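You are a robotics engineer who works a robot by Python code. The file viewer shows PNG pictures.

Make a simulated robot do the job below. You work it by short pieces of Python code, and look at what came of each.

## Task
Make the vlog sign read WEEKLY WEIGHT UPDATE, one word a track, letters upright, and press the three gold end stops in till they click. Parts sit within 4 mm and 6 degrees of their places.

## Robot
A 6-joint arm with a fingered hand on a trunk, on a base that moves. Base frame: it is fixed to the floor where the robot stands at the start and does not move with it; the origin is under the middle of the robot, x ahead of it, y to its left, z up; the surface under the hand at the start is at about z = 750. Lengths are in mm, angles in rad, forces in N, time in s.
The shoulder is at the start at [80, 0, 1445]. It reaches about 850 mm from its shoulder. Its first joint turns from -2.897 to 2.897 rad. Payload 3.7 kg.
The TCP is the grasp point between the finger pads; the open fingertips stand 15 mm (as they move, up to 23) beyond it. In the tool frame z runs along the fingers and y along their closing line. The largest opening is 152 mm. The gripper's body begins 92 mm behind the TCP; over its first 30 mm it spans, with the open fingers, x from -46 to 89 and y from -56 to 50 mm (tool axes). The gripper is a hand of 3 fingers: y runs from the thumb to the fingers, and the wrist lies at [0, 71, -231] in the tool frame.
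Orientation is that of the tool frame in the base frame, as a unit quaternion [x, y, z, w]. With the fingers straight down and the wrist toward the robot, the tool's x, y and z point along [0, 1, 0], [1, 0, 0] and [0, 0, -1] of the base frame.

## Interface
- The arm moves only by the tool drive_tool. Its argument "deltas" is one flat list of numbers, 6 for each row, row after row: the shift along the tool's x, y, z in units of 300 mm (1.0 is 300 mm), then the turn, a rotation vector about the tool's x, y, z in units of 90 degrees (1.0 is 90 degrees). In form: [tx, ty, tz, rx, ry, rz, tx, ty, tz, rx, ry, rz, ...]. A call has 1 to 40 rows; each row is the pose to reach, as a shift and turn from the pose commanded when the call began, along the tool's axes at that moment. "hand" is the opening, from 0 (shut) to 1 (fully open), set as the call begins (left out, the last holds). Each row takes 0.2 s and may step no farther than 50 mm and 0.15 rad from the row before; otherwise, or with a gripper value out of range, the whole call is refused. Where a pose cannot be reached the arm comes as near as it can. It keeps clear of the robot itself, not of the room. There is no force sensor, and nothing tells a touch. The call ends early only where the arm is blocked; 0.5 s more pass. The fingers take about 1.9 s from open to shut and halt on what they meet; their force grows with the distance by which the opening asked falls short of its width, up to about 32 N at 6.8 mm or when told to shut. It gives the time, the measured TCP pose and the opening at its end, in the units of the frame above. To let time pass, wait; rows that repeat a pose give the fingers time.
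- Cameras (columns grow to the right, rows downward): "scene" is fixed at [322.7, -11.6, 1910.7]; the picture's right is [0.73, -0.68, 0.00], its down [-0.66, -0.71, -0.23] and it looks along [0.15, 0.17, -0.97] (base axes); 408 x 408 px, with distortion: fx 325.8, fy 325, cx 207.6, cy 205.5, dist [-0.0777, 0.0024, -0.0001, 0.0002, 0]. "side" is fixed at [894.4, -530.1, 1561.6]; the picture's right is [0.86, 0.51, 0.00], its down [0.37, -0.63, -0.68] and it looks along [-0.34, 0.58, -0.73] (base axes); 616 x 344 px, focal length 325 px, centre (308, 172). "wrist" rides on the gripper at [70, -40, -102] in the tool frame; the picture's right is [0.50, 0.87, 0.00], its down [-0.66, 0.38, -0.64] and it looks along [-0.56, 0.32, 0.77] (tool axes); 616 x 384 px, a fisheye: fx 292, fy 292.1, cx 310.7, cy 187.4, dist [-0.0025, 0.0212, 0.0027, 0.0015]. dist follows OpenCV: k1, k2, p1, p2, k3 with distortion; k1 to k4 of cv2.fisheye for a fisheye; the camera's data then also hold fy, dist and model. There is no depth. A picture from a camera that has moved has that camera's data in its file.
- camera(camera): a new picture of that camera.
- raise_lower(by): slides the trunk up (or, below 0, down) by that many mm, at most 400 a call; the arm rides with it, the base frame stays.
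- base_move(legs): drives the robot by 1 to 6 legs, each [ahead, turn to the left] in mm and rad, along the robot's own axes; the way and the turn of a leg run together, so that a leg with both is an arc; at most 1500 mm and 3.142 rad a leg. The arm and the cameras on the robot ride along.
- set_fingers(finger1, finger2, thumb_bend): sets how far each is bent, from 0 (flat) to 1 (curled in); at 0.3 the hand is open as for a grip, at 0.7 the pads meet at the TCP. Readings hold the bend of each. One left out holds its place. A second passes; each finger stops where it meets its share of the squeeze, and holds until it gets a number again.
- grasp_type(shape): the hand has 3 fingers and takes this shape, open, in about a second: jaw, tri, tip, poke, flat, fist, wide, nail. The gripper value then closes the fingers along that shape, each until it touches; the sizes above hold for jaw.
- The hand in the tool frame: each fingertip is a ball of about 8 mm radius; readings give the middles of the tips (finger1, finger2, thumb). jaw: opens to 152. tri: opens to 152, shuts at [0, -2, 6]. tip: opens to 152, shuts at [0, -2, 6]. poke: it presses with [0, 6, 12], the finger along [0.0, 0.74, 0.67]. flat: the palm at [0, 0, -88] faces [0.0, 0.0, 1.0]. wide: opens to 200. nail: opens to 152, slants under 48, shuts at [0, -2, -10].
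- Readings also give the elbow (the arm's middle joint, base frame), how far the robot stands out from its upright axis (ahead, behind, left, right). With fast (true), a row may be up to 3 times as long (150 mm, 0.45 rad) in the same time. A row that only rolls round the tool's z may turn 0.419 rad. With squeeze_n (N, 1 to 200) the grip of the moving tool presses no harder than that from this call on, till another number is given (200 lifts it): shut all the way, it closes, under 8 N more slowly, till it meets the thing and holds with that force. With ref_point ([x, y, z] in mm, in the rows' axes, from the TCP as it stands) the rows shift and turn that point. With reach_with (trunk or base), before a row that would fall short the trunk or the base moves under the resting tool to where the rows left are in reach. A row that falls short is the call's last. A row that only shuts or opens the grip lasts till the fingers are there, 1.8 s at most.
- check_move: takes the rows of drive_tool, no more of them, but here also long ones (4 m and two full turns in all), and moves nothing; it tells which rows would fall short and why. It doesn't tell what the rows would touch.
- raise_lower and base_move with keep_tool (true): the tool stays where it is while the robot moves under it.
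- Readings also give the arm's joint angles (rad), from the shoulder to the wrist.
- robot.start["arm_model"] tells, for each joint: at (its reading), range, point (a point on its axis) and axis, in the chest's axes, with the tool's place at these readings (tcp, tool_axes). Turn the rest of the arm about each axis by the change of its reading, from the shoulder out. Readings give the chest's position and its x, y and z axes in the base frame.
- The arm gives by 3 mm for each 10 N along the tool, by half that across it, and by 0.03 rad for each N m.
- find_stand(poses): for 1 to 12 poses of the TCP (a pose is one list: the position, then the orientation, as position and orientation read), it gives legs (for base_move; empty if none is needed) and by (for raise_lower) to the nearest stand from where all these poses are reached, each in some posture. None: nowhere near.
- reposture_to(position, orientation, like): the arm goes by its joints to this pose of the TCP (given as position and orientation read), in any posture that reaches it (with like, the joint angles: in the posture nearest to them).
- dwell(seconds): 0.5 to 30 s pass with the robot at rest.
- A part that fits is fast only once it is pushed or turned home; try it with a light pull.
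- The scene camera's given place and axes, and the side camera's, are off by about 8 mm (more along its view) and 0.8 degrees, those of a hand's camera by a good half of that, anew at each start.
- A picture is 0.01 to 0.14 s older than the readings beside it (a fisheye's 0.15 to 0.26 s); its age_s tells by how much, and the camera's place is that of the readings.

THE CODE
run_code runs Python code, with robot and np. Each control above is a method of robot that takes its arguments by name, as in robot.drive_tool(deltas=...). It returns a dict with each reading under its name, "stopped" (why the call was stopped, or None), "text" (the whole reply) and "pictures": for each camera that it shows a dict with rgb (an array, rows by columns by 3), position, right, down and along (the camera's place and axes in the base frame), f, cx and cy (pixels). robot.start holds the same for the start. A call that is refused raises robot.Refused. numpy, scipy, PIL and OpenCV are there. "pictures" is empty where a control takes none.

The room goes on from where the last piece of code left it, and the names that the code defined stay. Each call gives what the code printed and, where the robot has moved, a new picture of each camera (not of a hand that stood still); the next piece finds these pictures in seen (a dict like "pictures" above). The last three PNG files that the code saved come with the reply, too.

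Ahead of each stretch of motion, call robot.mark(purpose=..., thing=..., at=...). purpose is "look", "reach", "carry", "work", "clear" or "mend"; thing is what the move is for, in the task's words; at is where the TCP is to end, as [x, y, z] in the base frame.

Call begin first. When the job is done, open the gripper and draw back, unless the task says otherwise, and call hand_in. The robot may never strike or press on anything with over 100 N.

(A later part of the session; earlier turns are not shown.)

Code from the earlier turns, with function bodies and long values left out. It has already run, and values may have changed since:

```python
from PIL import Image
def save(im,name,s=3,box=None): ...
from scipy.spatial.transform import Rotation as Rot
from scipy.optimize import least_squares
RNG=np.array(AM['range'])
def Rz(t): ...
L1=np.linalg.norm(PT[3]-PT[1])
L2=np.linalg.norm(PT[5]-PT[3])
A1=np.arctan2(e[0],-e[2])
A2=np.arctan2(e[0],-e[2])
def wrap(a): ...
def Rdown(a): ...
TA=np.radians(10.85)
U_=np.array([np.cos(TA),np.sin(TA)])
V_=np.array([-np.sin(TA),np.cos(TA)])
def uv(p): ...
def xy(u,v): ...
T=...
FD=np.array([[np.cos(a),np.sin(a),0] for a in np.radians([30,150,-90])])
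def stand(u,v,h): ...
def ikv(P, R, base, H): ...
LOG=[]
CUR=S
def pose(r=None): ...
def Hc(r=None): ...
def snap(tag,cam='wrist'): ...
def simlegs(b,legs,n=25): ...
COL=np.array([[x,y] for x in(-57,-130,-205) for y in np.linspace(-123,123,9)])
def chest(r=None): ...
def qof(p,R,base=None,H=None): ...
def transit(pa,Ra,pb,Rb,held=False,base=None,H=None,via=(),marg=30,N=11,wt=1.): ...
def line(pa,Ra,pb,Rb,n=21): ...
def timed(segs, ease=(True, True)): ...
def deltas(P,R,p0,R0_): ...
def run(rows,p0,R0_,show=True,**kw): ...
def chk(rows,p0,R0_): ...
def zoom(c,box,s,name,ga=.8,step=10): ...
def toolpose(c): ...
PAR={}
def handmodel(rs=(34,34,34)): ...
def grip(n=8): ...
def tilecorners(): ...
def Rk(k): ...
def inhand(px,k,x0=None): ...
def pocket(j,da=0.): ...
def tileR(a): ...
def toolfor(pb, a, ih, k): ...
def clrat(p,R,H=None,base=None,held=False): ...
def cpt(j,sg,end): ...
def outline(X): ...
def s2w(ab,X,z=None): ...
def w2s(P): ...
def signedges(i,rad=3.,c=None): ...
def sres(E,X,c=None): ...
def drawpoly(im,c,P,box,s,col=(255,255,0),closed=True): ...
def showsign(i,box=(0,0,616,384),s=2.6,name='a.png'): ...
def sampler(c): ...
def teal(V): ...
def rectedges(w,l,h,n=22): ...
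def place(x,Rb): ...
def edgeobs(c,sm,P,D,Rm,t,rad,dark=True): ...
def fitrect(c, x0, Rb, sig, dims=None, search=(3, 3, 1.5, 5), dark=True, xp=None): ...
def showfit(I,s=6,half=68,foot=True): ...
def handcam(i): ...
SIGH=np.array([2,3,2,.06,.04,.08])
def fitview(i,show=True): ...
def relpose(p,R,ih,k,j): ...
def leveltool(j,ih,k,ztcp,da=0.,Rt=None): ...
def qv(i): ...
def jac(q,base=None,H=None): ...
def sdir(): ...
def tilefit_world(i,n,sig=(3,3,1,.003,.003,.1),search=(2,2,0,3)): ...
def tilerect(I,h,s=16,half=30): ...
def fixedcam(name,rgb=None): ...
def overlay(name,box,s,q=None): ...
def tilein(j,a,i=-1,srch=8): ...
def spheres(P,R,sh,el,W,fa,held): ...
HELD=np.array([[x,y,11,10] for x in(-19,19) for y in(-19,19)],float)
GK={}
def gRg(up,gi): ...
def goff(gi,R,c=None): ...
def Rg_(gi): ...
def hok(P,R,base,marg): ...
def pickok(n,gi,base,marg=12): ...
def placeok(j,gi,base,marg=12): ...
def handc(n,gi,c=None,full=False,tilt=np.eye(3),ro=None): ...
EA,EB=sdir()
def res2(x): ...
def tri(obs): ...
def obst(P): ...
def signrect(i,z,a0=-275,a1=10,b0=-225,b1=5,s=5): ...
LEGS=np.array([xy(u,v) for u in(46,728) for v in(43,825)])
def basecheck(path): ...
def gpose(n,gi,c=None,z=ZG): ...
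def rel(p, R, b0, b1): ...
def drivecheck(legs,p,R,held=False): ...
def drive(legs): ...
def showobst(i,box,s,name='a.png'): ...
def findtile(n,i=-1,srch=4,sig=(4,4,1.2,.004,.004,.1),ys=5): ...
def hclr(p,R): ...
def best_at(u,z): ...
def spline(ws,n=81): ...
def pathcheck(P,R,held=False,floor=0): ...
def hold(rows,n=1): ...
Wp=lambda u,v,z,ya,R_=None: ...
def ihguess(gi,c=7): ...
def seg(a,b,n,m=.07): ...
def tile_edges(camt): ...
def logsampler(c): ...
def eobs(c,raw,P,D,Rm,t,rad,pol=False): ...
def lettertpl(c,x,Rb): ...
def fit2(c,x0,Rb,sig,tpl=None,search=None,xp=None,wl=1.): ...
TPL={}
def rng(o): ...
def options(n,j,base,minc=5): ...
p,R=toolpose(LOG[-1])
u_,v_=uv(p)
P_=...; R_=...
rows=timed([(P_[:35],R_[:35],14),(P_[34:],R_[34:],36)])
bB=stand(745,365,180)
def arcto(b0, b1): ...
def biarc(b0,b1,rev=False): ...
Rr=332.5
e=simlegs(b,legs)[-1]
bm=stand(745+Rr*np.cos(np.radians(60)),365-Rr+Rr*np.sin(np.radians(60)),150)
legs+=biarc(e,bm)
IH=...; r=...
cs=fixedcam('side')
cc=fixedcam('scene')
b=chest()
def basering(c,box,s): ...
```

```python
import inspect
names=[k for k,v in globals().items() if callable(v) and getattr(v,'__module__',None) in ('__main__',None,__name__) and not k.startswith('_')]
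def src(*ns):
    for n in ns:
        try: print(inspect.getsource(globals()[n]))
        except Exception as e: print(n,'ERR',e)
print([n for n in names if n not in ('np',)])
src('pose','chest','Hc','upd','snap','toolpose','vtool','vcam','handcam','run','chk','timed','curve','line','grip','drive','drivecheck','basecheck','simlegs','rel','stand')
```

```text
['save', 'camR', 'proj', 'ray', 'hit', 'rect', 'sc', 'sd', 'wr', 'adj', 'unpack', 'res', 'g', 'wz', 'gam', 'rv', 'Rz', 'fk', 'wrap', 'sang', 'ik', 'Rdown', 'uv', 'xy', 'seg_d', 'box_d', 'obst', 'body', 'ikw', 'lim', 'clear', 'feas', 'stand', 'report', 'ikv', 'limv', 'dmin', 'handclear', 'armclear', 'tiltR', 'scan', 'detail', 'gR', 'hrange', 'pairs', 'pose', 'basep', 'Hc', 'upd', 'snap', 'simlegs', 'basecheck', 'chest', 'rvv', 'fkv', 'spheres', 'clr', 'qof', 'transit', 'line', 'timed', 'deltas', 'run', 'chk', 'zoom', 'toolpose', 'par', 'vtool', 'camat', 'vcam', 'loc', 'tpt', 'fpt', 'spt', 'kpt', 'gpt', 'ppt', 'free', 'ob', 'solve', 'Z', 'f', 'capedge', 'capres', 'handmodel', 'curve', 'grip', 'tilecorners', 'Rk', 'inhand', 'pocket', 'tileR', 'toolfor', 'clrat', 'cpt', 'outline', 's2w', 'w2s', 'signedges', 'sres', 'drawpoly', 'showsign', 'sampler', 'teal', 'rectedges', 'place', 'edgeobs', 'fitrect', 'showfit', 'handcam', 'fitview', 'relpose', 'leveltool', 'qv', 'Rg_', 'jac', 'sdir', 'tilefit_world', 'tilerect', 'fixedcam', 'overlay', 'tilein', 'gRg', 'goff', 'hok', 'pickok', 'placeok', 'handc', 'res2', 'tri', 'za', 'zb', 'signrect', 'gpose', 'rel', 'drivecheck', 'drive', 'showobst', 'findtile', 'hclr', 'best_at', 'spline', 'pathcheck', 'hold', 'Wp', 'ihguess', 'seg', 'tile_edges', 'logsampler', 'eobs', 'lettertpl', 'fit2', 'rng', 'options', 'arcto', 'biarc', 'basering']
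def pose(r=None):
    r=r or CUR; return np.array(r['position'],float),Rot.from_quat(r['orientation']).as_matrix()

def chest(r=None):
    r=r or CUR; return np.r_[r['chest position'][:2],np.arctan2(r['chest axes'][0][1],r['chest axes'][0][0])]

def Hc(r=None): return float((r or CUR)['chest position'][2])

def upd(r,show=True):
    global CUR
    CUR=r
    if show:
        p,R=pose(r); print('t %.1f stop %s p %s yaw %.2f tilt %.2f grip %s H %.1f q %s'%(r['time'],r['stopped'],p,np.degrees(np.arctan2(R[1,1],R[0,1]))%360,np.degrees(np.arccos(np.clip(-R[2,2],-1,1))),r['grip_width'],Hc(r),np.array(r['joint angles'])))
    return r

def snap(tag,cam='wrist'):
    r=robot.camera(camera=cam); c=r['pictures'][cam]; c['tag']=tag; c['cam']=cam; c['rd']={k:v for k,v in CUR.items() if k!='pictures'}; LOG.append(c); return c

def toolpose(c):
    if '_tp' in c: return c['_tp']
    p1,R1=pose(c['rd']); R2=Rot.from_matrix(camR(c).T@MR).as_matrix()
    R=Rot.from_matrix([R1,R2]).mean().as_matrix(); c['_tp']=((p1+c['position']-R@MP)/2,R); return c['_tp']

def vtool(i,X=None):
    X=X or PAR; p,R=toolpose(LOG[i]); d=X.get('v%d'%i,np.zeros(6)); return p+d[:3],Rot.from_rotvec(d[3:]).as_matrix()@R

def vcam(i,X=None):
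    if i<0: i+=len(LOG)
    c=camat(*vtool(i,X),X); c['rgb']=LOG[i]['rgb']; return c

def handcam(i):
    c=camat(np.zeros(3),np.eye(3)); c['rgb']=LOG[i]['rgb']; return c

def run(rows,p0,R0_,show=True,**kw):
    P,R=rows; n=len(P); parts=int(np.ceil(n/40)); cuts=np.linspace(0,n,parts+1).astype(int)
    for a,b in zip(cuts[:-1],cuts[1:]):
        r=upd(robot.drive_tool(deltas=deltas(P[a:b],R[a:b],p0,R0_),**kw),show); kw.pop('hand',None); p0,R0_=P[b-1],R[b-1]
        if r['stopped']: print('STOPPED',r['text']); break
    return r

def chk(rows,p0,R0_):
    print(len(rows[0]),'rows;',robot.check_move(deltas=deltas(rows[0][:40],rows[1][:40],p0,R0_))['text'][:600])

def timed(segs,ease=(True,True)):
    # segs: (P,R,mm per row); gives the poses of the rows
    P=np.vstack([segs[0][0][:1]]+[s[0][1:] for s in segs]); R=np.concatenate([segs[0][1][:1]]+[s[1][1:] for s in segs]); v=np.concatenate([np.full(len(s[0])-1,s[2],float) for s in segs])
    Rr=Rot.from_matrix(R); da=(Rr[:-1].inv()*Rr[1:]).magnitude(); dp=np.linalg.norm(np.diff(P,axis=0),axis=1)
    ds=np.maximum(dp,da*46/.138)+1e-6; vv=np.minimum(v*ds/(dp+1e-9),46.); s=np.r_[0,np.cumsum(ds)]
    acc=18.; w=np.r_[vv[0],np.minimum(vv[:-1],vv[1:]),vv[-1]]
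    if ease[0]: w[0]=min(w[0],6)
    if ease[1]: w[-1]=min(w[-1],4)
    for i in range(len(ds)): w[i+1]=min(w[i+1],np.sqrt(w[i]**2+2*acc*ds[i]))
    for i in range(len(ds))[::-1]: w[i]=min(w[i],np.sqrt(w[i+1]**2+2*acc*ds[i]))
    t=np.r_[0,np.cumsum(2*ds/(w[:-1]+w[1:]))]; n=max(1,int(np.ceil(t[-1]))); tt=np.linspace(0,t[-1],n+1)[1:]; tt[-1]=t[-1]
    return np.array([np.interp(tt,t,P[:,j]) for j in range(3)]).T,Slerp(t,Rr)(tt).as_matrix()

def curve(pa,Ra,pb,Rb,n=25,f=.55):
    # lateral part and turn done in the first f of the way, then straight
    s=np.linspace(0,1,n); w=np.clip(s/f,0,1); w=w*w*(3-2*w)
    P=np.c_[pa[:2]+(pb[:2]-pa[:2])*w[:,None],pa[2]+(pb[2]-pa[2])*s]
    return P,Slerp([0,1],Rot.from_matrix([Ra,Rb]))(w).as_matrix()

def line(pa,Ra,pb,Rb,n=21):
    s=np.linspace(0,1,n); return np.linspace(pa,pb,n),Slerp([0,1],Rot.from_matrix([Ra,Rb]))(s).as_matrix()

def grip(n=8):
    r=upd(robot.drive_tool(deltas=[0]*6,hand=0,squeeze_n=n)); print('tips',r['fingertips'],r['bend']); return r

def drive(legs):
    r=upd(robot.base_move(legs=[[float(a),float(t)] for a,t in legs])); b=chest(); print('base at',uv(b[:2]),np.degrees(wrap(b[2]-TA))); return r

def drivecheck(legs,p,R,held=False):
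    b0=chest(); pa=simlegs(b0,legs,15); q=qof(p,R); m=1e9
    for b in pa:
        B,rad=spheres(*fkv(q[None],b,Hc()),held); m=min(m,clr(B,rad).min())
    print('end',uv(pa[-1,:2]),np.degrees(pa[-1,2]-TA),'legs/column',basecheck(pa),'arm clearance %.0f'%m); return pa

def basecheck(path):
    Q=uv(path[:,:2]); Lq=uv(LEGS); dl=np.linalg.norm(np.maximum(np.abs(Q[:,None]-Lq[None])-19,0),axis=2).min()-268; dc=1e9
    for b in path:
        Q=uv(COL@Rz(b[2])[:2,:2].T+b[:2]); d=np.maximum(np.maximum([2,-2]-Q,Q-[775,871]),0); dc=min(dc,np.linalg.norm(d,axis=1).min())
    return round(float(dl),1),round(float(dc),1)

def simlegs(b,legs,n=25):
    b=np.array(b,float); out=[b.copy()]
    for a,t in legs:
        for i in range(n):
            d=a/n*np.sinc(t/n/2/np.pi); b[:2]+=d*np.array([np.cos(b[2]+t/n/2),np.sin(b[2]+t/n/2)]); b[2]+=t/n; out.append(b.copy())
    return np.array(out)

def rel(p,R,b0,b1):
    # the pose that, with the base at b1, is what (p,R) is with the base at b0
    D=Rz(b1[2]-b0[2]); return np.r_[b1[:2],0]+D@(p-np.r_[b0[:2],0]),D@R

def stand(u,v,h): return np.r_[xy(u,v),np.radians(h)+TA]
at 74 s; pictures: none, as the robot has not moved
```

```python
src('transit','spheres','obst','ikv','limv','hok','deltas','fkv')
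print(len(LOG),[ (i,c['tag']) for i,c in enumerate(LOG)])
print(CUR['text'])
print({k:np.round(v,1) for k,v in T.items()})
print(LEGS, uv(LEGS), COL)
```

```text
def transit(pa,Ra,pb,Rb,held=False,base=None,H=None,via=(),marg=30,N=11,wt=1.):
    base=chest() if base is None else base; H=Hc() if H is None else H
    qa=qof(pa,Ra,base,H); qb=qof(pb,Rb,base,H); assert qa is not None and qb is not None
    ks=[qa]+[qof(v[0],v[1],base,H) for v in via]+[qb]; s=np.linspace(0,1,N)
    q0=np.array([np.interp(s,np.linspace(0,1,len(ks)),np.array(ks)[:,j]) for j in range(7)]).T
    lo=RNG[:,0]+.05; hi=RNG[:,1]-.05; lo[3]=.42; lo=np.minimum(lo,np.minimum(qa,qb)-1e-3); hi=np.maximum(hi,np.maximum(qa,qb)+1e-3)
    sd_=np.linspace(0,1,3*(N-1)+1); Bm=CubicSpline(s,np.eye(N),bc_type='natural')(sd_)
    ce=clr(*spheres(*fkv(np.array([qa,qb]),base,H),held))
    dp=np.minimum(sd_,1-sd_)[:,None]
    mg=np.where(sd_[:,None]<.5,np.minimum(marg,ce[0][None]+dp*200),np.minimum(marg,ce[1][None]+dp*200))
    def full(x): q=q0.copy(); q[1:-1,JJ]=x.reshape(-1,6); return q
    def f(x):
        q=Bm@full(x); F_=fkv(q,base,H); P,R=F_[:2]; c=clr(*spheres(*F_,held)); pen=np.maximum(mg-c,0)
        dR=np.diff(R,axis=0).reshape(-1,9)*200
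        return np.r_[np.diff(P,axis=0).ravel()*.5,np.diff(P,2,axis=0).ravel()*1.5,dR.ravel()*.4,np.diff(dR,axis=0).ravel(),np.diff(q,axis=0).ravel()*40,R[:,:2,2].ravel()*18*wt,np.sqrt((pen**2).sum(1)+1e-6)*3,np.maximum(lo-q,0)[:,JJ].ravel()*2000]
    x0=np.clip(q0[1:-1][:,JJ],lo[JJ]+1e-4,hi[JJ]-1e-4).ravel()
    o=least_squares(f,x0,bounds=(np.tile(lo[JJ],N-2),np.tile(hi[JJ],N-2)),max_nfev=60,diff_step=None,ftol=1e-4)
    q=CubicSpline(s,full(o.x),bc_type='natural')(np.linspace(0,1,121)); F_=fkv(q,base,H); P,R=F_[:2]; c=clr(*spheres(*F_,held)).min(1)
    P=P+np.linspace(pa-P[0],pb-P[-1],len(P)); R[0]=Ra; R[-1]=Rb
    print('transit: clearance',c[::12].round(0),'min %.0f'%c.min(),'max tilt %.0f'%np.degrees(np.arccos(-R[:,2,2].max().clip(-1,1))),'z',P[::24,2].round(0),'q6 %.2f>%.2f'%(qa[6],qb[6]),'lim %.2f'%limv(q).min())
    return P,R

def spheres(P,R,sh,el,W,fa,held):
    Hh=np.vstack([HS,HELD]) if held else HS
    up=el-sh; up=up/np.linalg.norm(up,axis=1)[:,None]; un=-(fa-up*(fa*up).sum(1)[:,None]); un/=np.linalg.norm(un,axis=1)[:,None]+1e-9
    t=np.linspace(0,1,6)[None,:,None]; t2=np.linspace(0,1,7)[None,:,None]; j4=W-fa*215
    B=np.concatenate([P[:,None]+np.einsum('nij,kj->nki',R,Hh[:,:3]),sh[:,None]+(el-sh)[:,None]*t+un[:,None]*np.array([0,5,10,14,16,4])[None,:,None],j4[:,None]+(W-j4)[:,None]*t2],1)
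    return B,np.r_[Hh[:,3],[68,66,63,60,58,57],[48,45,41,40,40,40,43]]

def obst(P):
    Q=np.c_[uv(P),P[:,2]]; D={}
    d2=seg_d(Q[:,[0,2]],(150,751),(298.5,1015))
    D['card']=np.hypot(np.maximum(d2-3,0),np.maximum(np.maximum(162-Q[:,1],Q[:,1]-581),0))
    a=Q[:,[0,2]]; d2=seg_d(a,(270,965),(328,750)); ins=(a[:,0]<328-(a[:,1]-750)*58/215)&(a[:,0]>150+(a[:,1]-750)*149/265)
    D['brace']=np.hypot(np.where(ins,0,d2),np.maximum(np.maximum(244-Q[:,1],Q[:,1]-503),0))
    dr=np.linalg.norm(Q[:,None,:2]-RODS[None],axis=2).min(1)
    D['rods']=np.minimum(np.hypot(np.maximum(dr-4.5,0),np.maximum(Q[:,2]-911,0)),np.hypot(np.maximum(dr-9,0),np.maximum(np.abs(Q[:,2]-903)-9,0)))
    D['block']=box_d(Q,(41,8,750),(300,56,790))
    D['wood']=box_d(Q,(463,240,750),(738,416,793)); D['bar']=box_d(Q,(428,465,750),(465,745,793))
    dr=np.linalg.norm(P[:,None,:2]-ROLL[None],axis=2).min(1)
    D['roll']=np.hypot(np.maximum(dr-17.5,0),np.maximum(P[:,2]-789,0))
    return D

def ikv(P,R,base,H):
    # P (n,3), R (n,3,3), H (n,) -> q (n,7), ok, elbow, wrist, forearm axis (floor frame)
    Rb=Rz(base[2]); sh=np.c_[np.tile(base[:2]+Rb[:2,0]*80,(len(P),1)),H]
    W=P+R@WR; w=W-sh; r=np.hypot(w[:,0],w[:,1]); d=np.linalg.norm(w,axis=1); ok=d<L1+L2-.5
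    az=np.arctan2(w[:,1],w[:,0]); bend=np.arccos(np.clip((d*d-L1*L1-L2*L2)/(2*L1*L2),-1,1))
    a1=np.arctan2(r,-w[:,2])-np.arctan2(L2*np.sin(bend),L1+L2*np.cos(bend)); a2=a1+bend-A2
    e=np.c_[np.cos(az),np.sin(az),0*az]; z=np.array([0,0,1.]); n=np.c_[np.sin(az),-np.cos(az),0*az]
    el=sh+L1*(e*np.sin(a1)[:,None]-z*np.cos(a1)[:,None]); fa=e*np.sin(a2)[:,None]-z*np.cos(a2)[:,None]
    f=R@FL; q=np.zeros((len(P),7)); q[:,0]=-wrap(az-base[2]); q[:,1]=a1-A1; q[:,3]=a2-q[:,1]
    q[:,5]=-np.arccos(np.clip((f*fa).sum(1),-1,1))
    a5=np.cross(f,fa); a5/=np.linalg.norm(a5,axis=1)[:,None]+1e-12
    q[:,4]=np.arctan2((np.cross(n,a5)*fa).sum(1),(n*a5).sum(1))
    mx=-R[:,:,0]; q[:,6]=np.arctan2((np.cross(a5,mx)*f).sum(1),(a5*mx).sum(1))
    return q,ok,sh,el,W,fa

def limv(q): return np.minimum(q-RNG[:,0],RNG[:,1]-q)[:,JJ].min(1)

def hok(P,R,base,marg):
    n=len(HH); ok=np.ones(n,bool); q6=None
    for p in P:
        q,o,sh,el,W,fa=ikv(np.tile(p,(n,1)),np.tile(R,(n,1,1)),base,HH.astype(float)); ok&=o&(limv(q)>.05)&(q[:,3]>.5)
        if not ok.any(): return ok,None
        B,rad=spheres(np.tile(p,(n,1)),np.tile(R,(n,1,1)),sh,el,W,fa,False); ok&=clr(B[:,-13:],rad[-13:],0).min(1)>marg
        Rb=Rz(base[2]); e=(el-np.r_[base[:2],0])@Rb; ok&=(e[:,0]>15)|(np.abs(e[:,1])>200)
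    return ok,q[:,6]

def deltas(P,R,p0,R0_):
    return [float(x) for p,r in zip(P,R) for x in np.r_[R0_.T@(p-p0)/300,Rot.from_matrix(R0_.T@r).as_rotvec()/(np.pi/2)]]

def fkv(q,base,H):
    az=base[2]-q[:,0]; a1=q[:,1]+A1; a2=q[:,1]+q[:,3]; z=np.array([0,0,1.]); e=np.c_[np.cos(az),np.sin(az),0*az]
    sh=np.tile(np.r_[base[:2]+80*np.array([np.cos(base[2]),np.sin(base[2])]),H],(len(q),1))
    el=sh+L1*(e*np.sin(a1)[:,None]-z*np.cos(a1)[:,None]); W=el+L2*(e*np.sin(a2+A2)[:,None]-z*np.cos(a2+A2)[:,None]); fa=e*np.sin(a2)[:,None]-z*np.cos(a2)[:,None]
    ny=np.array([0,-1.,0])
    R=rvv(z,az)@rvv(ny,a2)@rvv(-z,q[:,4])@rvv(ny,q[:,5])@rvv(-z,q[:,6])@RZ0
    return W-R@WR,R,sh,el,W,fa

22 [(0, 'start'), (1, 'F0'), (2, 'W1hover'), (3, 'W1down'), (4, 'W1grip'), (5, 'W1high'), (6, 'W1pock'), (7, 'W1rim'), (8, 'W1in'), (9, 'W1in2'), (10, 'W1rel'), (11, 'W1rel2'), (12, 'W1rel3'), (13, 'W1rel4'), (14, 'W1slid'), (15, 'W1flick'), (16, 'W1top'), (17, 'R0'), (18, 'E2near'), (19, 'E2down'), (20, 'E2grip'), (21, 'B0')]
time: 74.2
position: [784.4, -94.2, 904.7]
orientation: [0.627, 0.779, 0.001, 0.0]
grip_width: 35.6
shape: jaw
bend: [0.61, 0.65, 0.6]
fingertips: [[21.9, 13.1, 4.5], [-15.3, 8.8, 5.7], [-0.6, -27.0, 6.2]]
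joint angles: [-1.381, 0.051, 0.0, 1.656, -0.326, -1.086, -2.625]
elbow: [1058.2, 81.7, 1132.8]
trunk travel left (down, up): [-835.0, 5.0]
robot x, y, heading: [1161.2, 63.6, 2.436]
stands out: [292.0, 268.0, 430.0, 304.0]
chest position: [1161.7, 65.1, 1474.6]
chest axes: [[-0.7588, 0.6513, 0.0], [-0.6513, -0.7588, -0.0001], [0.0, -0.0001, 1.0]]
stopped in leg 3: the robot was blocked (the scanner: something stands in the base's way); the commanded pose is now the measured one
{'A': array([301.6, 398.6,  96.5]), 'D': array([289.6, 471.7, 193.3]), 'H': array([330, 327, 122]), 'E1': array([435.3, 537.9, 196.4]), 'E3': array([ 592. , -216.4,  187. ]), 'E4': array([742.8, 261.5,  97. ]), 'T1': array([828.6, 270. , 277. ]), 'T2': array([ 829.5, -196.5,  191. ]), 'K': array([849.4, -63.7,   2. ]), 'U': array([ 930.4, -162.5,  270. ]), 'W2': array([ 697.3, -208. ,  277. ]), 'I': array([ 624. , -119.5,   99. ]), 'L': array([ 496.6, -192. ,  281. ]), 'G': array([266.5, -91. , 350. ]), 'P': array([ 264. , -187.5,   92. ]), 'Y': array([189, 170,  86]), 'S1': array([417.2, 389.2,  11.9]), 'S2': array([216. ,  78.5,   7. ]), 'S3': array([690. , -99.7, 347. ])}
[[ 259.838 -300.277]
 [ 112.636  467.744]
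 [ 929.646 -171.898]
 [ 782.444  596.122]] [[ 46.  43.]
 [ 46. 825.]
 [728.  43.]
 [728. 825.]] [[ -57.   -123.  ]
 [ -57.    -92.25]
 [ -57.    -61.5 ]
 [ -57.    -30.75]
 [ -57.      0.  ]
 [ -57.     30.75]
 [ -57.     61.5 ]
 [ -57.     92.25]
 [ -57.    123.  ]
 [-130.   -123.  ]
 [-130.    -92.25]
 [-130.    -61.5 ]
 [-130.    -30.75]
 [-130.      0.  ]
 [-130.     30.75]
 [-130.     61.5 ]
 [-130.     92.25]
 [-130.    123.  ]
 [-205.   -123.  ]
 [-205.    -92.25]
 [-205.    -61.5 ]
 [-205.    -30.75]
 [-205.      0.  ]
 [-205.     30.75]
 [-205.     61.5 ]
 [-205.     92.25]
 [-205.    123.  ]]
at 74 s; pictures: none, as the robot has not moved
```

```python
r1=robot.camera(camera='scene'); r2=robot.camera(camera='side'); r3=robot.camera(camera='wrist')
save(r1['pictures']['scene']['rgb'],'a.png',2.5); save(r2['pictures']['side']['rgb'],'b.png',2); save(r3['pictures']['wrist']['rgb'],'c.png',2)
```

```text
at 74 s; pictures: a.png, b.png, c.png
```

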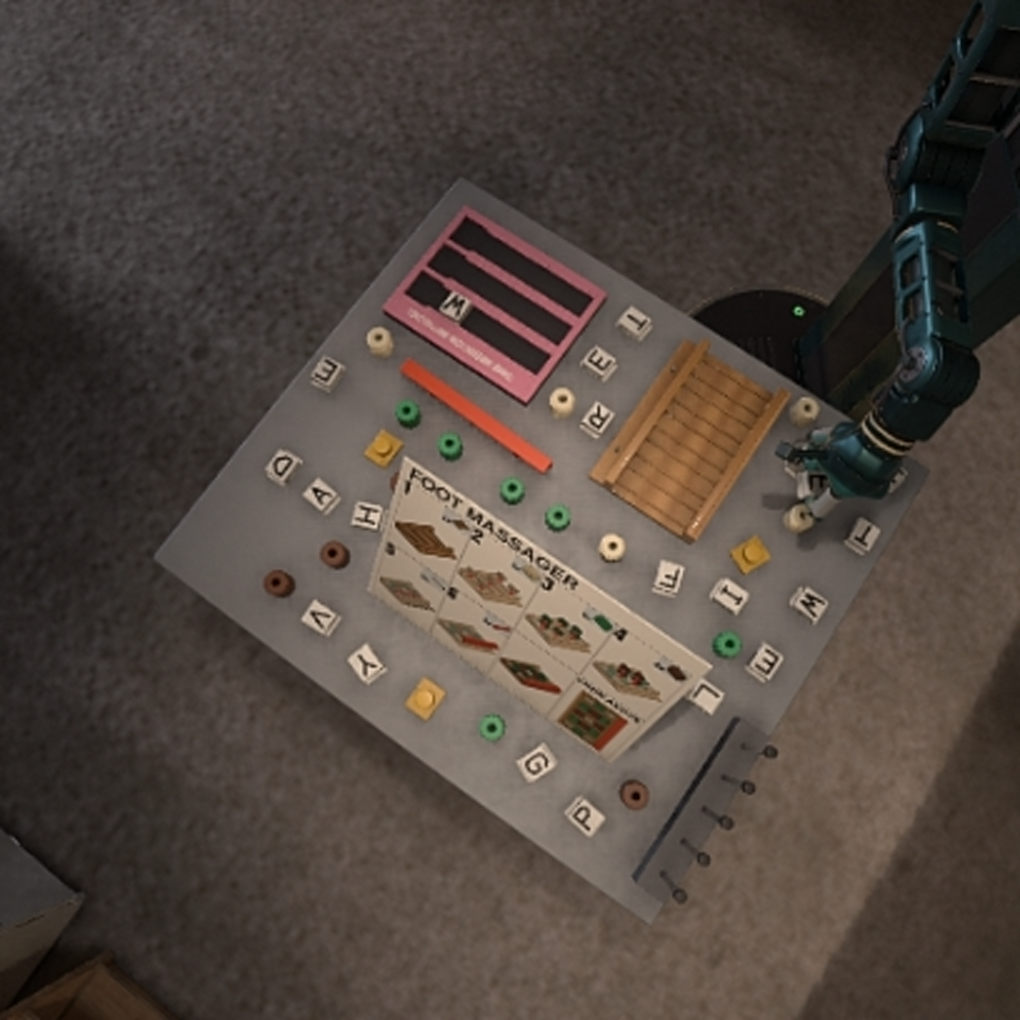

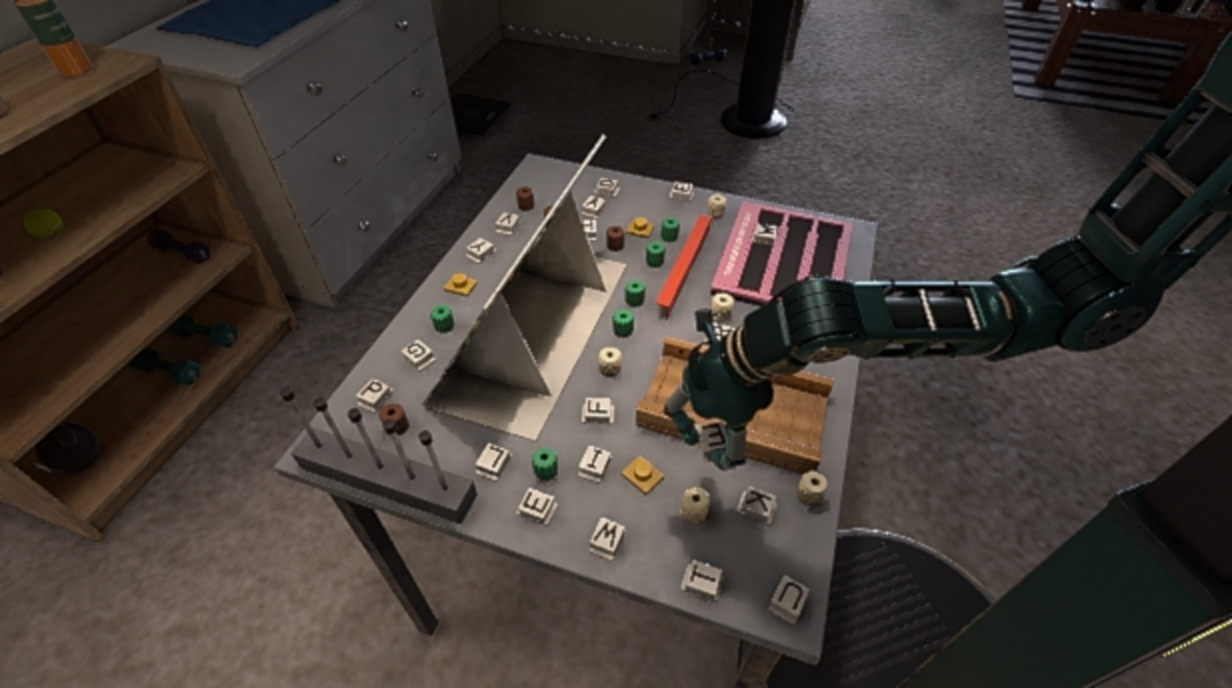

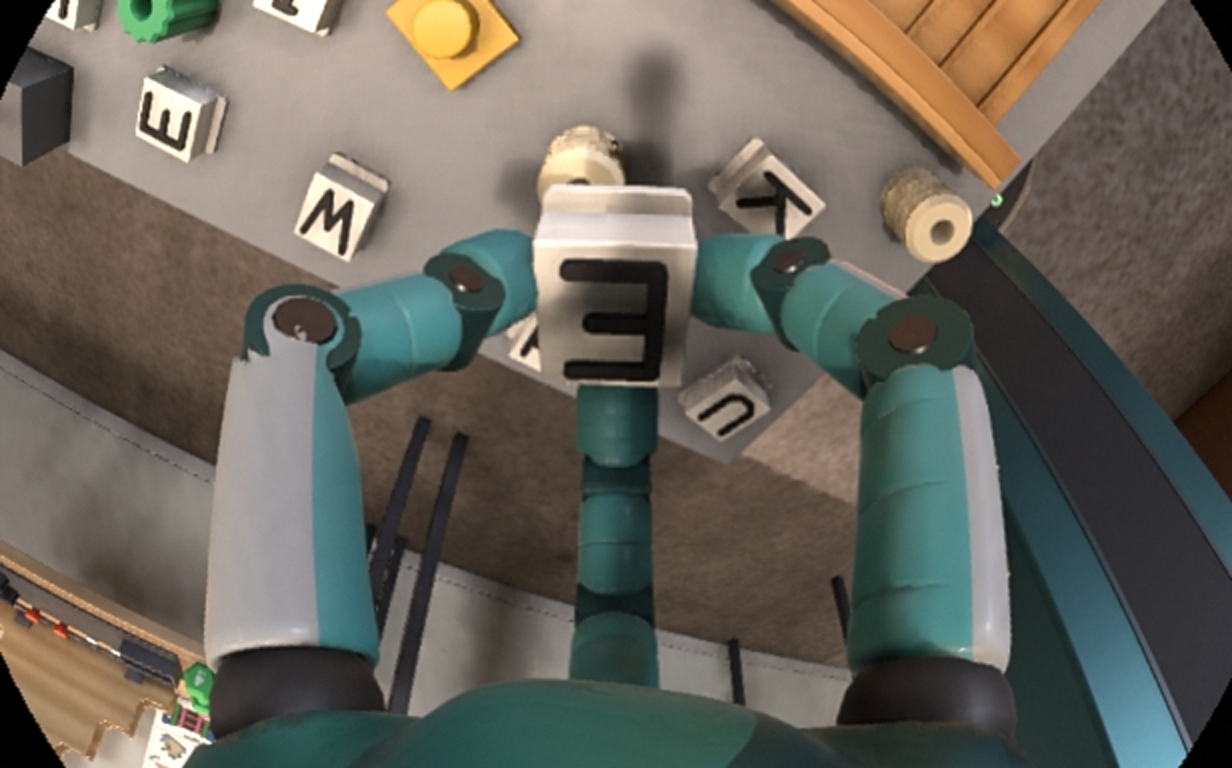

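```python
print(robot.start['stands out'])
b0=chest(); p,R=pose()
for v in (375,385,400):
    b1=stand(745,v,180); legs=arcto(b0,b1); print(v,np.round(legs,3)); pa=drivecheck(legs,p,R,True)
    Q=uv(pa[:,:2]); print((np.linalg.norm(np.maximum(np.abs(Q-[733,41])-19,0),axis=1)-268)[15::2].round(0))
for v in (380,400):
    b1=stand(745,v,180); print('-----',v)
    for n,j in [('E4',0),('K',0),('L',0),('W2',1),('E3',1),('I',1),('U',2)]: options(n,j,b1,3)
```

```text
[314.0, 268.0, 558.0, 304.0]
375 [[  0.     -0.121]
 [305.859   1.02 ]]
end [745. 375.] 179.9999999999999 legs/column (37.3, 27.0) arm clearance 93
[34. 36. 39. 41. 42. 44. 45. 47.]
385 [[  0.     -0.18 ]
 [312.721   1.079]]
end [745. 385.] 179.9999999999999 legs/column (37.3, 27.0) arm clearance 91
[34. 39. 43. 47. 50. 53. 55. 57.]
400 [[  0.     -0.264]
 [323.686   1.163]]
end [745. 400.] 179.9999999999999 legs/column (37.3, 27.0) arm clearance 91
[34. 42. 50. 56. 62. 66. 69. 71.]
----- 380
E4 -> 0
     g2 k1 c24 pick 1474-1474 -0.5 place 1160-1474 -1.8
     g3 k0 c31 pick 1440-1474 -0.8 place 1220-1474 -2.6
     g7 k0 c31 pick 1300-1474 2.3 place 1340-1400 1.1
K -> 0
     g0 k3 c14 pick 1380-1474 -1.1 place 1340-1420 -1.1
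     g1 k2 c9 pick 1280-1474 -1.4 place 1240-1460 -1.4
     g2 k1 c18 pick 1240-1474 -1.8 place 1160-1474 -1.8
     g3 k0 c11 pick 1260-1474 -2.7 place 1220-1474 -2.6
     g4 k3 c14 pick 1260-1474 2.3 place 1140-1474 2.5
     g5 k2 c9 pick 1240-1474 1.7 place 1160-1474 1.8
     g6 k1 c18 pick 1320-1474 1.3 place 1240-1440 1.5
     g7 k0 c11 pick 1420-1474 0.9 place 1340-1400 1.1
L -> 0
     g3 k0 c3 pick 1160-1440 -2.1 place 1220-1474 -2.6
W2 -> 1
     g1 k2 c63 pick 1420-1420 -0.8 place 1220-1474 -1.5
     g2 k1 c49 pick 1340-1440 -1.2 place 1160-1474 -2.0
     g4 k3 c67 pick 1200-1474 -2.1 place 1140-1474 2.3
     g5 k2 c63 pick 1400-1474 -2.9 place 1180-1474 1.7
     g6 k1 c49 pick 1200-1474 2.4 place 1280-1440 1.4
     g7 k0 c51 pick 1200-1474 1.7 place 1380-1400 1.0
E3 -> 1
     g5 k2 c19 pick 1260-1420 -1.4 place 1180-1474 1.7
     g6 k1 c11 pick 1180-1460 -1.8 place 1280-1440 1.4
I -> 1
     g0 k3 c27 pick 1220-1474 1.9 place 1320-1440 -1.2
     g1 k2 c7 pick 1280-1474 1.4 place 1220-1474 -1.5
     g7 k0 c20 pick 1400-1474 -1.0 place 1380-1400 1.0
U -> 2
     g2 k1 c80 pick 1440-1440 -0.6 place 1140-1474 -2.2
     g4 k3 c66 pick 1300-1474 -1.3 place 1140-1474 2.0
     g5 k2 c75 pick 1200-1474 -1.8 place 1220-1474 1.5
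     g6 k1 c80 pick 1220-1474 -2.4 place 1300-1440 1.2
     g7 k0 c74 pick 1320-1474 2.8 place 1380-1380 0.9
     g11 k0 c74 pick 1440-1460 0.7 place 1380-1400 -1.0
----- 400
E4 -> 0
     g2 k1 c24 pick 1474-1474 -0.4 place 1180-1474 -1.8
     g3 k0 c31 pick 1474-1474 -0.7 place 1200-1474 -2.6
     g7 k0 c31 pick 1300-1474 2.3 place 1360-1420 1.1
K -> 0
     g0 k3 c14 pick 1380-1474 -1.1 place 1360-1440 -1.1
     g1 k2 c9 pick 1280-1474 -1.4 place 1260-1474 -1.4
     g2 k1 c18 pick 1220-1474 -1.9 place 1180-1474 -1.8
     g3 k0 c11 pick 1260-1474 -2.8 place 1200-1474 -2.6
     g4 k3 c14 pick 1240-1474 2.3 place 1140-1474 2.6
     g5 k2 c9 pick 1220-1474 1.7 place 1180-1474 1.9
     g6 k1 c18 pick 1320-1474 1.3 place 1240-1460 1.4
     g7 k0 c11 pick 1420-1474 1.0 place 1360-1420 1.1
L -> 0
     g3 k0 c3 pick 1160-1420 -2.1 place 1200-1474 -2.6
W2 -> 1
     g1 k2 c63 pick 1400-1400 -0.8 place 1220-1474 -1.5
     g2 k1 c49 pick 1320-1440 -1.2 place 1160-1474 -2.0
     g4 k3 c67 pick 1200-1474 -2.0 place 1140-1474 2.3
     g5 k2 c63 pick 1340-1474 -2.8 place 1200-1474 1.7
     g6 k1 c49 pick 1200-1474 2.4 place 1280-1460 1.3
     g7 k0 c51 pick 1200-1474 1.7 place 1380-1420 1.0
E3 -> 1
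     g5 k2 c19 pick 1240-1400 -1.4 place 1200-1474 1.7
     g6 k1 c11 pick 1160-1440 -1.8 place 1280-1460 1.3
I -> 1
     g0 k3 c27 pick 1200-1474 2.0 place 1320-1460 -1.1
     g1 k2 c7 pick 1260-1474 1.5 place 1220-1474 -1.5
     g7 k0 c20 pick 1400-1474 -1.0 place 1380-1420 1.0
     g11 k0 c20 pick 1300-1474 2.8 place 1400-1400 -0.9
U -> 2
     g4 k3 c66 pick 1300-1474 -1.3 place 1160-1474 2.0
     g5 k2 c75 pick 1200-1474 -1.8 place 1220-1474 1.5
     g6 k1 c80 pick 1200-1474 -2.4 place 1320-1460 1.2
     g7 k0 c74 pick 1300-1474 2.8 place 1400-1420 0.8
     g11 k0 c74 pick 1420-1440 0.8 place 1380-1420 -1.0
at 74 s; pictures: none, as the robot has not moved
```

```python
bB=stand(747,385,180); b0=chest(); p,R=pose()
legs=arcto(b0,bB); pa=drivecheck(legs,p,R,True)
robot.mark(purpose='carry',thing='letter E',at=[float(x) for x in pocket(0)+[0,0,15]])
r=drive(legs); print(r['text'][-300:])
```

```text
end [747. 385.] 179.9999999999999 legs/column (37.3, 29.0) arm clearance 91
t 78.7 stop None p [ 773.5 -226.7  904.8] yaw 63.51 tilt 0.00 grip 35.6 H 1475.2 q [-1.381  0.049  0.     1.658 -0.326 -1.086 -2.627]
base at [749.105 383.92 ] 179.58347183657438
-2.627]
elbow: [806.1, 102.8, 1134.9]
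trunk travel left (down, up): [-835.0, 5.0]
robot x, y, heading: [883.5, 167.7, -2.965]
stands out: [292.0, 268.0, 429.0, 304.0]
chest position: [886.2, 166.9, 1475.2]
chest axes: [[-0.9835, -0.1811, -0.0002], [0.1811, -0.9835, -0.0002], [-0.0001, -0.0002, 1.0]]
at 79 s; pictures: scene, wrist, side
```

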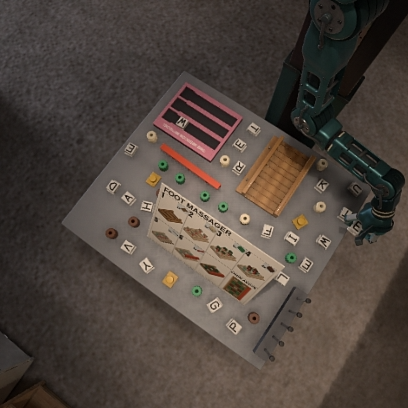

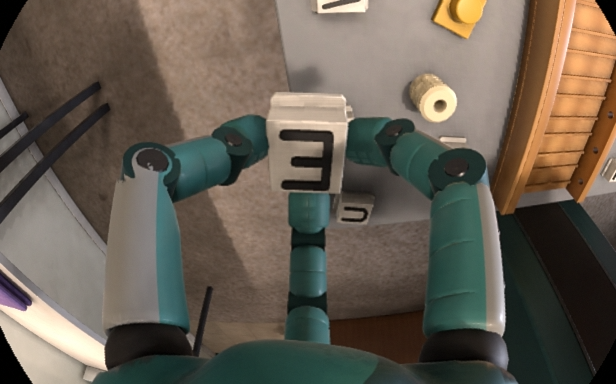

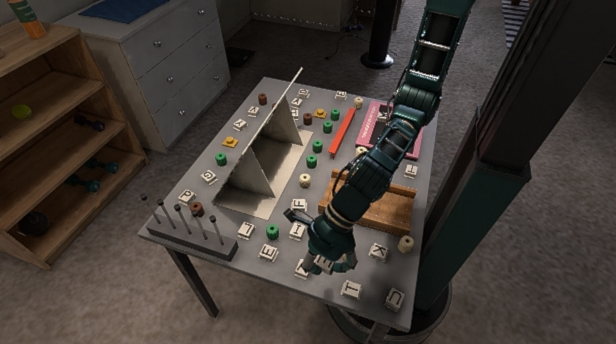

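```python
c=snap('B1')
SA=PAR['sign'][2]
def Rin(ih,gi): return Rot.from_rotvec(ih[3:]).as_matrix()@Rg_(gi)
def E3v(e): return np.r_[e[:2],0.]
def partpose(j,da,db,dz,tilt=0.,ya=0.):
    # tilt>0: the sign-up edge is raised
    Rt=Rot.from_rotvec(E3v(EA)*np.radians(tilt)).as_matrix()@tileR(PAR['sign'][2]+np.radians(ya))
    return pocket(j)+E3v(EA)*da+E3v(EB)*db+[0,0,dz],Rt
def toolT(pb,Rt,ih,gi):
    R=Rt@Rin(ih,gi).T; return pb-R@ih[:3],R
def relg(p,R,ih,gi,j):
    pb=p+R@ih[:3]; Rt=R@Rin(ih,gi); S=tileR(PAR['sign'][2]); d=S.T@(pb-pocket(j)); rv_=np.degrees(Rot.from_matrix(S.T@Rt).as_rotvec())
    print('part vs pocket: along %.2f across %.2f above rim %.2f | rot about along %.1f across %.1f yaw %.1f | TCP above rim %.1f'%(*d,*rv_,p[2]-pocket(j)[2])); return d,rv_
print(EA,EB,pocket(0),HELD)
gi=2
print('odd finger dir in sign axes',tileR(SA).T@gRg(np.degrees(SA),gi)@FD[GK[gi][0]])
ph,Rh=toolT(*partpose(0,0,1.8,9,7),IH,gi); relg(ph,Rh,IH,gi,0)
p,R=pose()
pa_=ph+[0,0,32]
P,RR=transit(p,R,pa_,Rh,held=True)
rows=hold(timed([(P,RR,45),(*line(pa_,Rh,ph,Rh),14)]))
chk(rows,p,R); print(np.c_[uv(rows[0][:,:2]),rows[0][:,2]].round(0)); print(clrat(ph,Rh))
```

```text
[-0.19   0.982  0.   ] [-0.982 -0.19   0.   ] [633.762 536.103 772.006] [[-19. -19.  11.  10.]
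 [-19.  19.  11.  10.]
 [ 19. -19.  11.  10.]
 [ 19.  19.  11.  10.]]
odd finger dir in sign axes [0. 1. 0.]
part vs pocket: along -0.00 across 1.80 above rim 9.00 | rot about along 7.0 across -0.0 yaw 0.0 | TCP above rim 27.1
transit: clearance [102. 111.  66.  30.  61.  65.  45.  41.  91.  74.  25.] min 24 max tilt 8 z [ 905. 1022. 1067. 1042.  950.  831.] q6 -2.63>-2.07 lim 0.32
34 rows; every row is in reach
fingertips at the last pose, as now bent (base frame): [[644.0, 515.0, 794.0], [610.0, 530.0, 799.0], [636.0, 560.0, 794.0]]
[[ 551.   19.  912.]
 [ 522.   21.  927.]
 [ 483.   27.  947.]
 [ 443.   35.  967.]
 [ 404.   43.  987.]
 [ 366.   54. 1007.]
 [ 328.   69. 1026.]
 [ 293.   92. 1042.]
 [ 263.  122. 1055.]
 [ 241.  160. 1063.]
 [ 226.  202. 1067.]
 [ 216.  246. 1067.]
 [ 210.  290. 1067.]
 [ 205.  335. 1065.]
 [ 203.  380. 1062.]
 [ 202.  424. 1058.]
 [ 204.  469. 1054.]
 [ 208.  513. 1048.]
 [ 217.  556. 1040.]
 [ 232.  597. 1029.]
 [ 252.  634. 1014.]
 [ 279.  665.  996.]
 [ 310.  690.  976.]
 [ 345.  710.  955.]
 [ 380.  727.  934.]
 [ 416.  742.  912.]
 [ 453.  757.  891.]
 [ 490.  771.  870.]
 [ 527.  784.  850.]
 [ 555.  791.  835.]
 [ 563.  793.  824.]
 [ 563.  793.  810.]
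 [ 563.  793.  799.]
 [ 563.  793.  799.]]
('hand 55 arm 214', array([ 1.259,  0.285,  0.   ,  0.923, -0.562, -0.749, -1.962]))
at 79 s; pictures: scene, wrist, side
```

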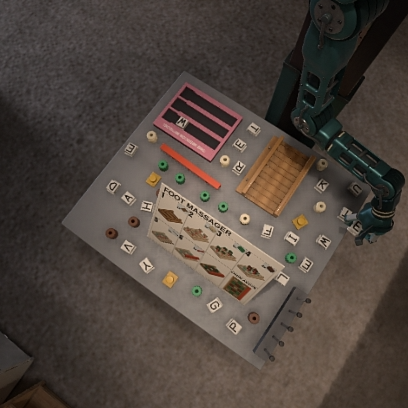

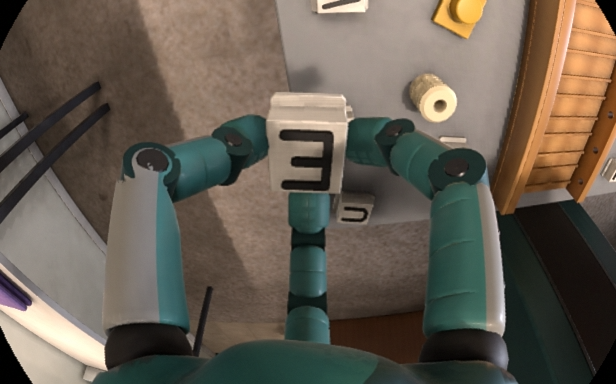

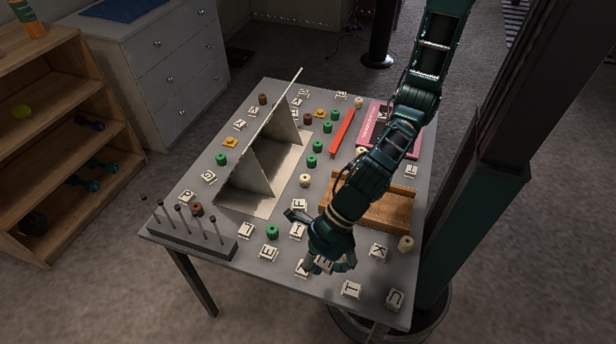

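```python
def viaq(pa,Ra,pb,Rb,u,v,z,f=.5,base=None,H=None):
    # a via pose with the fingers down, its joint 6 between those of the ends
    qa=qof(pa,Ra,base,H); qb=qof(pb,Rb,base,H); t=qa[6]*(1-f)+qb[6]*f; best=None
    for ya in range(0,360,5):
        Rv=Rdown(np.radians(ya)); q=qof(np.r_[xy(u,v),z],Rv,base,H)
        if q is None: continue
        e=abs(q[6]-t)+abs(q[4])*.2
        if best is None or e<best[0]: best=(e,Rv,q)
    return np.r_[xy(u,v),z],best[1]
via=[viaq(p,R,pa_,Rh,450,385,880)]
print(qof(*via[0]))
P,RR=transit(p,R,pa_,Rh,held=True,via=via,marg=38)
rows=hold(timed([(P,RR,45),(*line(pa_,Rh,ph,Rh),14)]))
chk(rows,p,R); print(np.c_[uv(rows[0][:,:2]),rows[0][:,2]].round(0)); print(np.array([qof(a,b) for a,b in zip(*rows)])[::3].round(2))
```

```text
[-0.2   -0.407  0.     1.969 -0.469 -1.023 -2.362]
transit: clearance [102.  89.  81.  65.  60.  54.  53.  53.  54.  46.  25.] min 25 max tilt 8 z [905. 888. 875. 865. 857. 831.] q6 -2.63>-2.07 lim 0.38
27 rows; would fall short: row 9, 10, 11, 12, 13, 14, 15, 16, 17, 18, 19, 20, 21, 22, 23, 24, 25, 26, 27 (row 9: the arm would meet the robot's body; short by 37.0 mm and 0.157 rad; another posture of the arm reaches the last pose; with reach_with the robot looks for a place from which the rows are in reach)
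fingertips at the last pose, as now bent (base frame): [[644.0, 515.0, 794.0], [610.0, 530.0, 799.0], [636.0, 560.0, 794.0]]
[[561.  31. 903.]
 [554.  59. 900.]
 [545.  98. 896.]
 [537. 136. 892.]
 [529. 175. 889.]
 [522. 212. 885.]
 [517. 248. 882.]
 [513. 283. 879.]
 [510. 316. 877.]
 [509. 349. 874.]
 [508. 380. 872.]
 [508. 411. 870.]
 [508. 442. 868.]
 [510. 474. 866.]
 [512. 506. 864.]
 [515. 540. 862.]
 [519. 575. 860.]
 [524. 611. 858.]
 [530. 648. 857.]
 [537. 686. 855.]
 [545. 724. 849.]
 [553. 760. 840.]
 [560. 785. 833.]
 [563. 793. 824.]
 [563. 793. 810.]
 [563. 793. 799.]
 [563. 793. 799.]]
[[-1.37  0.02  0.    1.68 -0.34 -1.09 -2.59]
 [-1.21 -0.21  0.    1.88 -0.42 -1.16 -2.36]
 [-0.91 -0.41  0.    1.99 -0.47 -1.15 -2.22]
 [-0.46 -0.52  0.    2.02 -0.48 -1.08 -2.23]
 [ 0.09 -0.51  0.    1.99 -0.47 -0.98 -2.35]
 [ 0.59 -0.4   0.    1.9  -0.45 -0.94 -2.44]
 [ 0.96 -0.18  0.    1.71 -0.44 -0.96 -2.4 ]
 [ 1.2   0.13  0.    1.31 -0.46 -0.93 -2.18]
 [ 1.26  0.26  0.    1.   -0.53 -0.8  -2.01]]
at 79 s; pictures: scene, wrist, side
```

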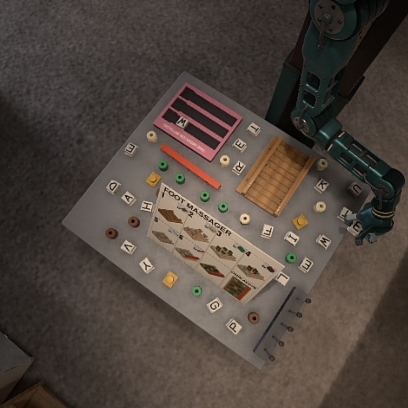

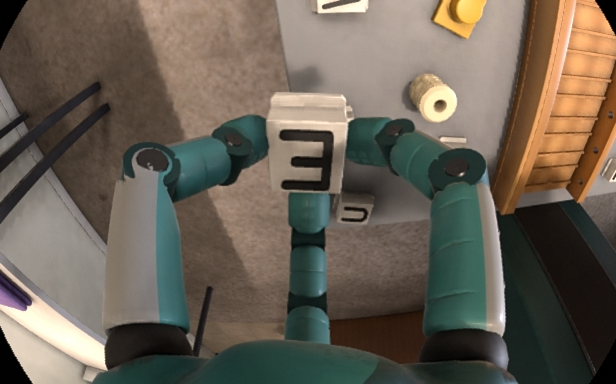

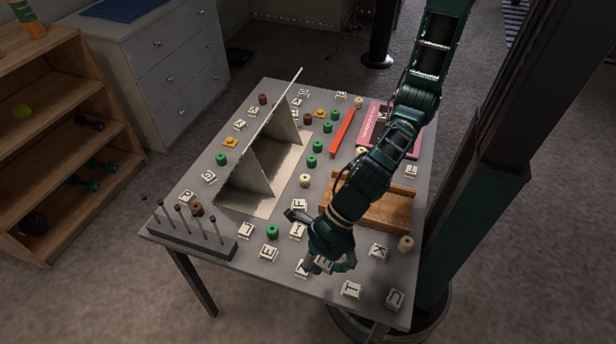

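```python
def elb(P,R,base=None,H=None):
    base=chest() if base is None else base; H=Hc() if H is None else H
    q,ok,sh,el,W,fa=ikv(P,R,base,np.full(len(P),H)); return (el-np.r_[base[:2],0])@Rz(base[2]),q
e,q=elb(*rows); print(e[5:16].round(0))
print(L1,L2,A1,A2,RNG)
for u in (490,470,450,430):
  for z in (830,880):
    pv,Rv=viaq(p,R,pa_,Rh,u,385,z); e,q=elb(pv[None],Rv[None])
    p1,R1=viaq(p,R,pa_,Rh,420,200,z,.3)
    t=robot.check_move(deltas=deltas([p1,pv],[R1,Rv],p,R))['text']
    print(u,z,e.round(0),q.round(2),clrat(pv,Rv,held=True)[0],t[:130].replace('\n',' '))
```

```text
[[  37.  -72. 1143.]
 [  17.  -82. 1148.]
 [  -5.  -83. 1153.]
 [ -26.  -76. 1158.]
 [ -44.  -61. 1161.]
 [ -56.  -39. 1163.]
 [ -61.  -13. 1163.]
 [ -56.   12. 1161.]
 [ -44.   34. 1157.]
 [ -25.   49. 1152.]
 [  -3.   55. 1147.]]
343.1501566370034 263.9361475811906 0.10224250693995826 -0.13334205879072872 [[-2.862  2.862]
 [-1.152  2.164]
 [ 0.     0.   ]
 [ 0.035  2.566]
 [-2.862  2.862]
 [-2.007  0.96 ]
 [-3.002  3.002]]
490 830 [[ -47.  -29. 1158.]] [[-0.22 -0.49  0.    1.82 -0.52 -0.79 -2.29]] hand 16 arm 216 would fall short: row 2 (row 2: the arm would meet the robot's body; short by 70.0 mm and 0.209 rad; no clear posture reaches the 
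490 880 [[ -59.  -31. 1163.]] [[-0.22 -0.53  0.    2.04 -0.45 -0.94 -2.4 ]] hand 66 arm 229 would fall short: row 2 (row 2: the arm would meet the robot's body; short by 82.0 mm and 0.227 rad; no clear posture reaches the 
470 830 [[ -31.  -21. 1151.]] [[-0.19 -0.44  0.    1.79 -0.49 -0.79 -2.35]] hand 16 arm 196 would fall short: row 2 (row 2: the arm would meet the robot's body; short by 52.0 mm and 0.157 rad; no clear posture reaches the 
470 880 [[ -38.  -27. 1154.]] [[-0.23 -0.46  0.    2.   -0.49 -1.01 -2.32]] hand 66 arm 208 would fall short: row 2 (row 2: the arm would meet the robot's body; short by 62.0 mm and 0.192 rad; no clear posture reaches the 
450 830 [[ -14.  -16. 1145.]] [[-0.17 -0.38  0.    1.76 -0.46 -0.8  -2.39]] hand 16 arm 176 would fall short: row 2 (row 2: the arm would meet the robot's body; short by 8.0 mm and 0.017 rad; the last pose is in reach with
450 880 [[ -21.  -20. 1148.]] [[-0.2  -0.41  0.    1.97 -0.47 -1.02 -2.36]] hand 66 arm 189 would fall short: row 2 (row 2: the arm would meet the robot's body; short by 36.0 mm and 0.122 rad; the last pose is in reach wit
430 830 [[   8.  -13. 1140.]] [[-0.18 -0.32  0.    1.72 -0.51 -0.87 -2.29]] hand 17 arm 154 every row is in reach fingertips at the last pose, as now bent (base frame): [[592.0, 127.0, 826.0], [578.0, 91.0, 826.0], [548.0,
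430 880 [[  -3.  -15. 1142.]] [[-0.18 -0.35  0.    1.93 -0.45 -1.03 -2.4 ]] hand 66 arm 171 every row is in reach fingertips at the last pose, as now bent (base frame): [[592.0, 126.0, 876.0], [578.0, 91.0, 876.0], [548.0,
at 79 s; pictures: scene, wrist, side
```

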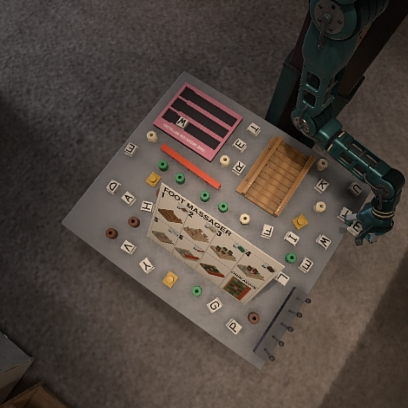

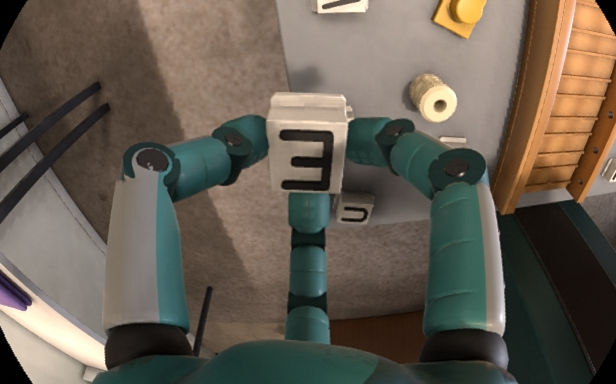

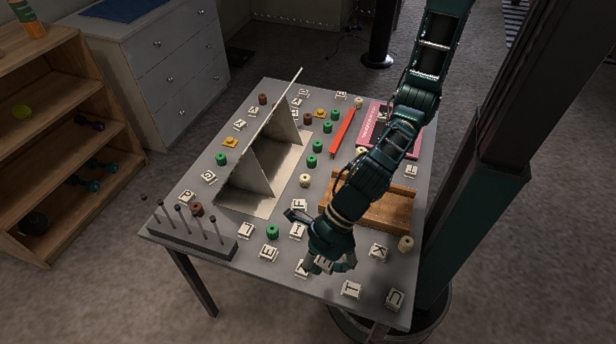

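```python
s_=inspect.getsource(transit)
s_=s_.replace("return np.r_[np.diff(P,axis=0).ravel()*.5,","e=(F_[3]-np.r_[base[:2],0])@Rz(base[2]); pe=np.maximum(np.minimum(14-e[:,0],215-np.abs(e[:,1])),0)\n        return np.r_[pe*4,np.diff(P,axis=0).ravel()*.5,")
import linecache
def define(s):
    fn='<def%d>'%len(linecache.cache); linecache.cache[fn]=(len(s),None,s.splitlines(True),fn); exec(compile(s,fn,'exec'),globals())
define(s_)
via=[viaq(p,R,pa_,Rh,420,385,880)]
P,RR=transit(p,R,pa_,Rh,held=True,via=via,marg=40)
rows=hold(timed([(P,RR,45),(*line(pa_,Rh,ph,Rh),14)]))
chk(rows,p,R); e,q=elb(*rows); print(np.c_[uv(rows[0][:,:2]),rows[0][:,2],e[:,:2],np.degrees(np.arccos(-rows[1][:,2,2]))].round(0))
```

```text
transit: clearance [102.  88.  76.  55.  50.  45.  40.  40.  41.  45.  25.] min 25 max tilt 8 z [905. 881. 863. 856. 854. 831.] q6 -2.63>-2.07 lim 0.38
27 rows; every row is in reach
fingertips at the last pose, as now bent (base frame): [[644.0, 515.0, 794.0], [610.0, 530.0, 799.0], [636.0, 560.0, 794.0]]
[[ 559.   31.  902.   89.   43.    0.]
 [ 547.   57.  898.   87.   25.    1.]
 [ 533.   92.  893.   81.    3.    2.]
 [ 518.  129.  888.   73.  -16.    3.]
 [ 504.  165.  882.   63.  -31.    4.]
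 [ 491.  200.  877.   51.  -40.    4.]
 [ 480.  235.  873.   39.  -44.    5.]
 [ 470.  269.  869.   29.  -42.    6.]
 [ 461.  303.  865.   21.  -36.    6.]
 [ 454.  336.  862.   16.  -28.    7.]
 [ 449.  370.  860.   14.  -18.    7.]
 [ 448.  405.  858.   14.   -8.    7.]
 [ 449.  440.  857.   15.    2.    7.]
 [ 453.  475.  857.   18.   11.    6.]
 [ 459.  510.  856.   26.   18.    5.]
 [ 467.  545.  856.   38.   21.    4.]
 [ 476.  580.  855.   52.   19.    3.]
 [ 486.  616.  855.   67.   12.    2.]
 [ 499.  652.  854.   82.   -2.    1.]
 [ 513.  688.  853.   94.  -21.    2.]
 [ 529.  725.  849.  105.  -47.    4.]
 [ 545.  761.  840.  112.  -77.    6.]
 [ 558.  786.  833.  114. -100.    7.]
 [ 563.  793.  824.  115. -110.    8.]
 [ 563.  793.  810.  118. -117.    8.]
 [ 563.  793.  799.  120. -123.    8.]
 [ 563.  793.  799.  120. -123.    8.]]
at 79 s; pictures: scene, wrist, side
```

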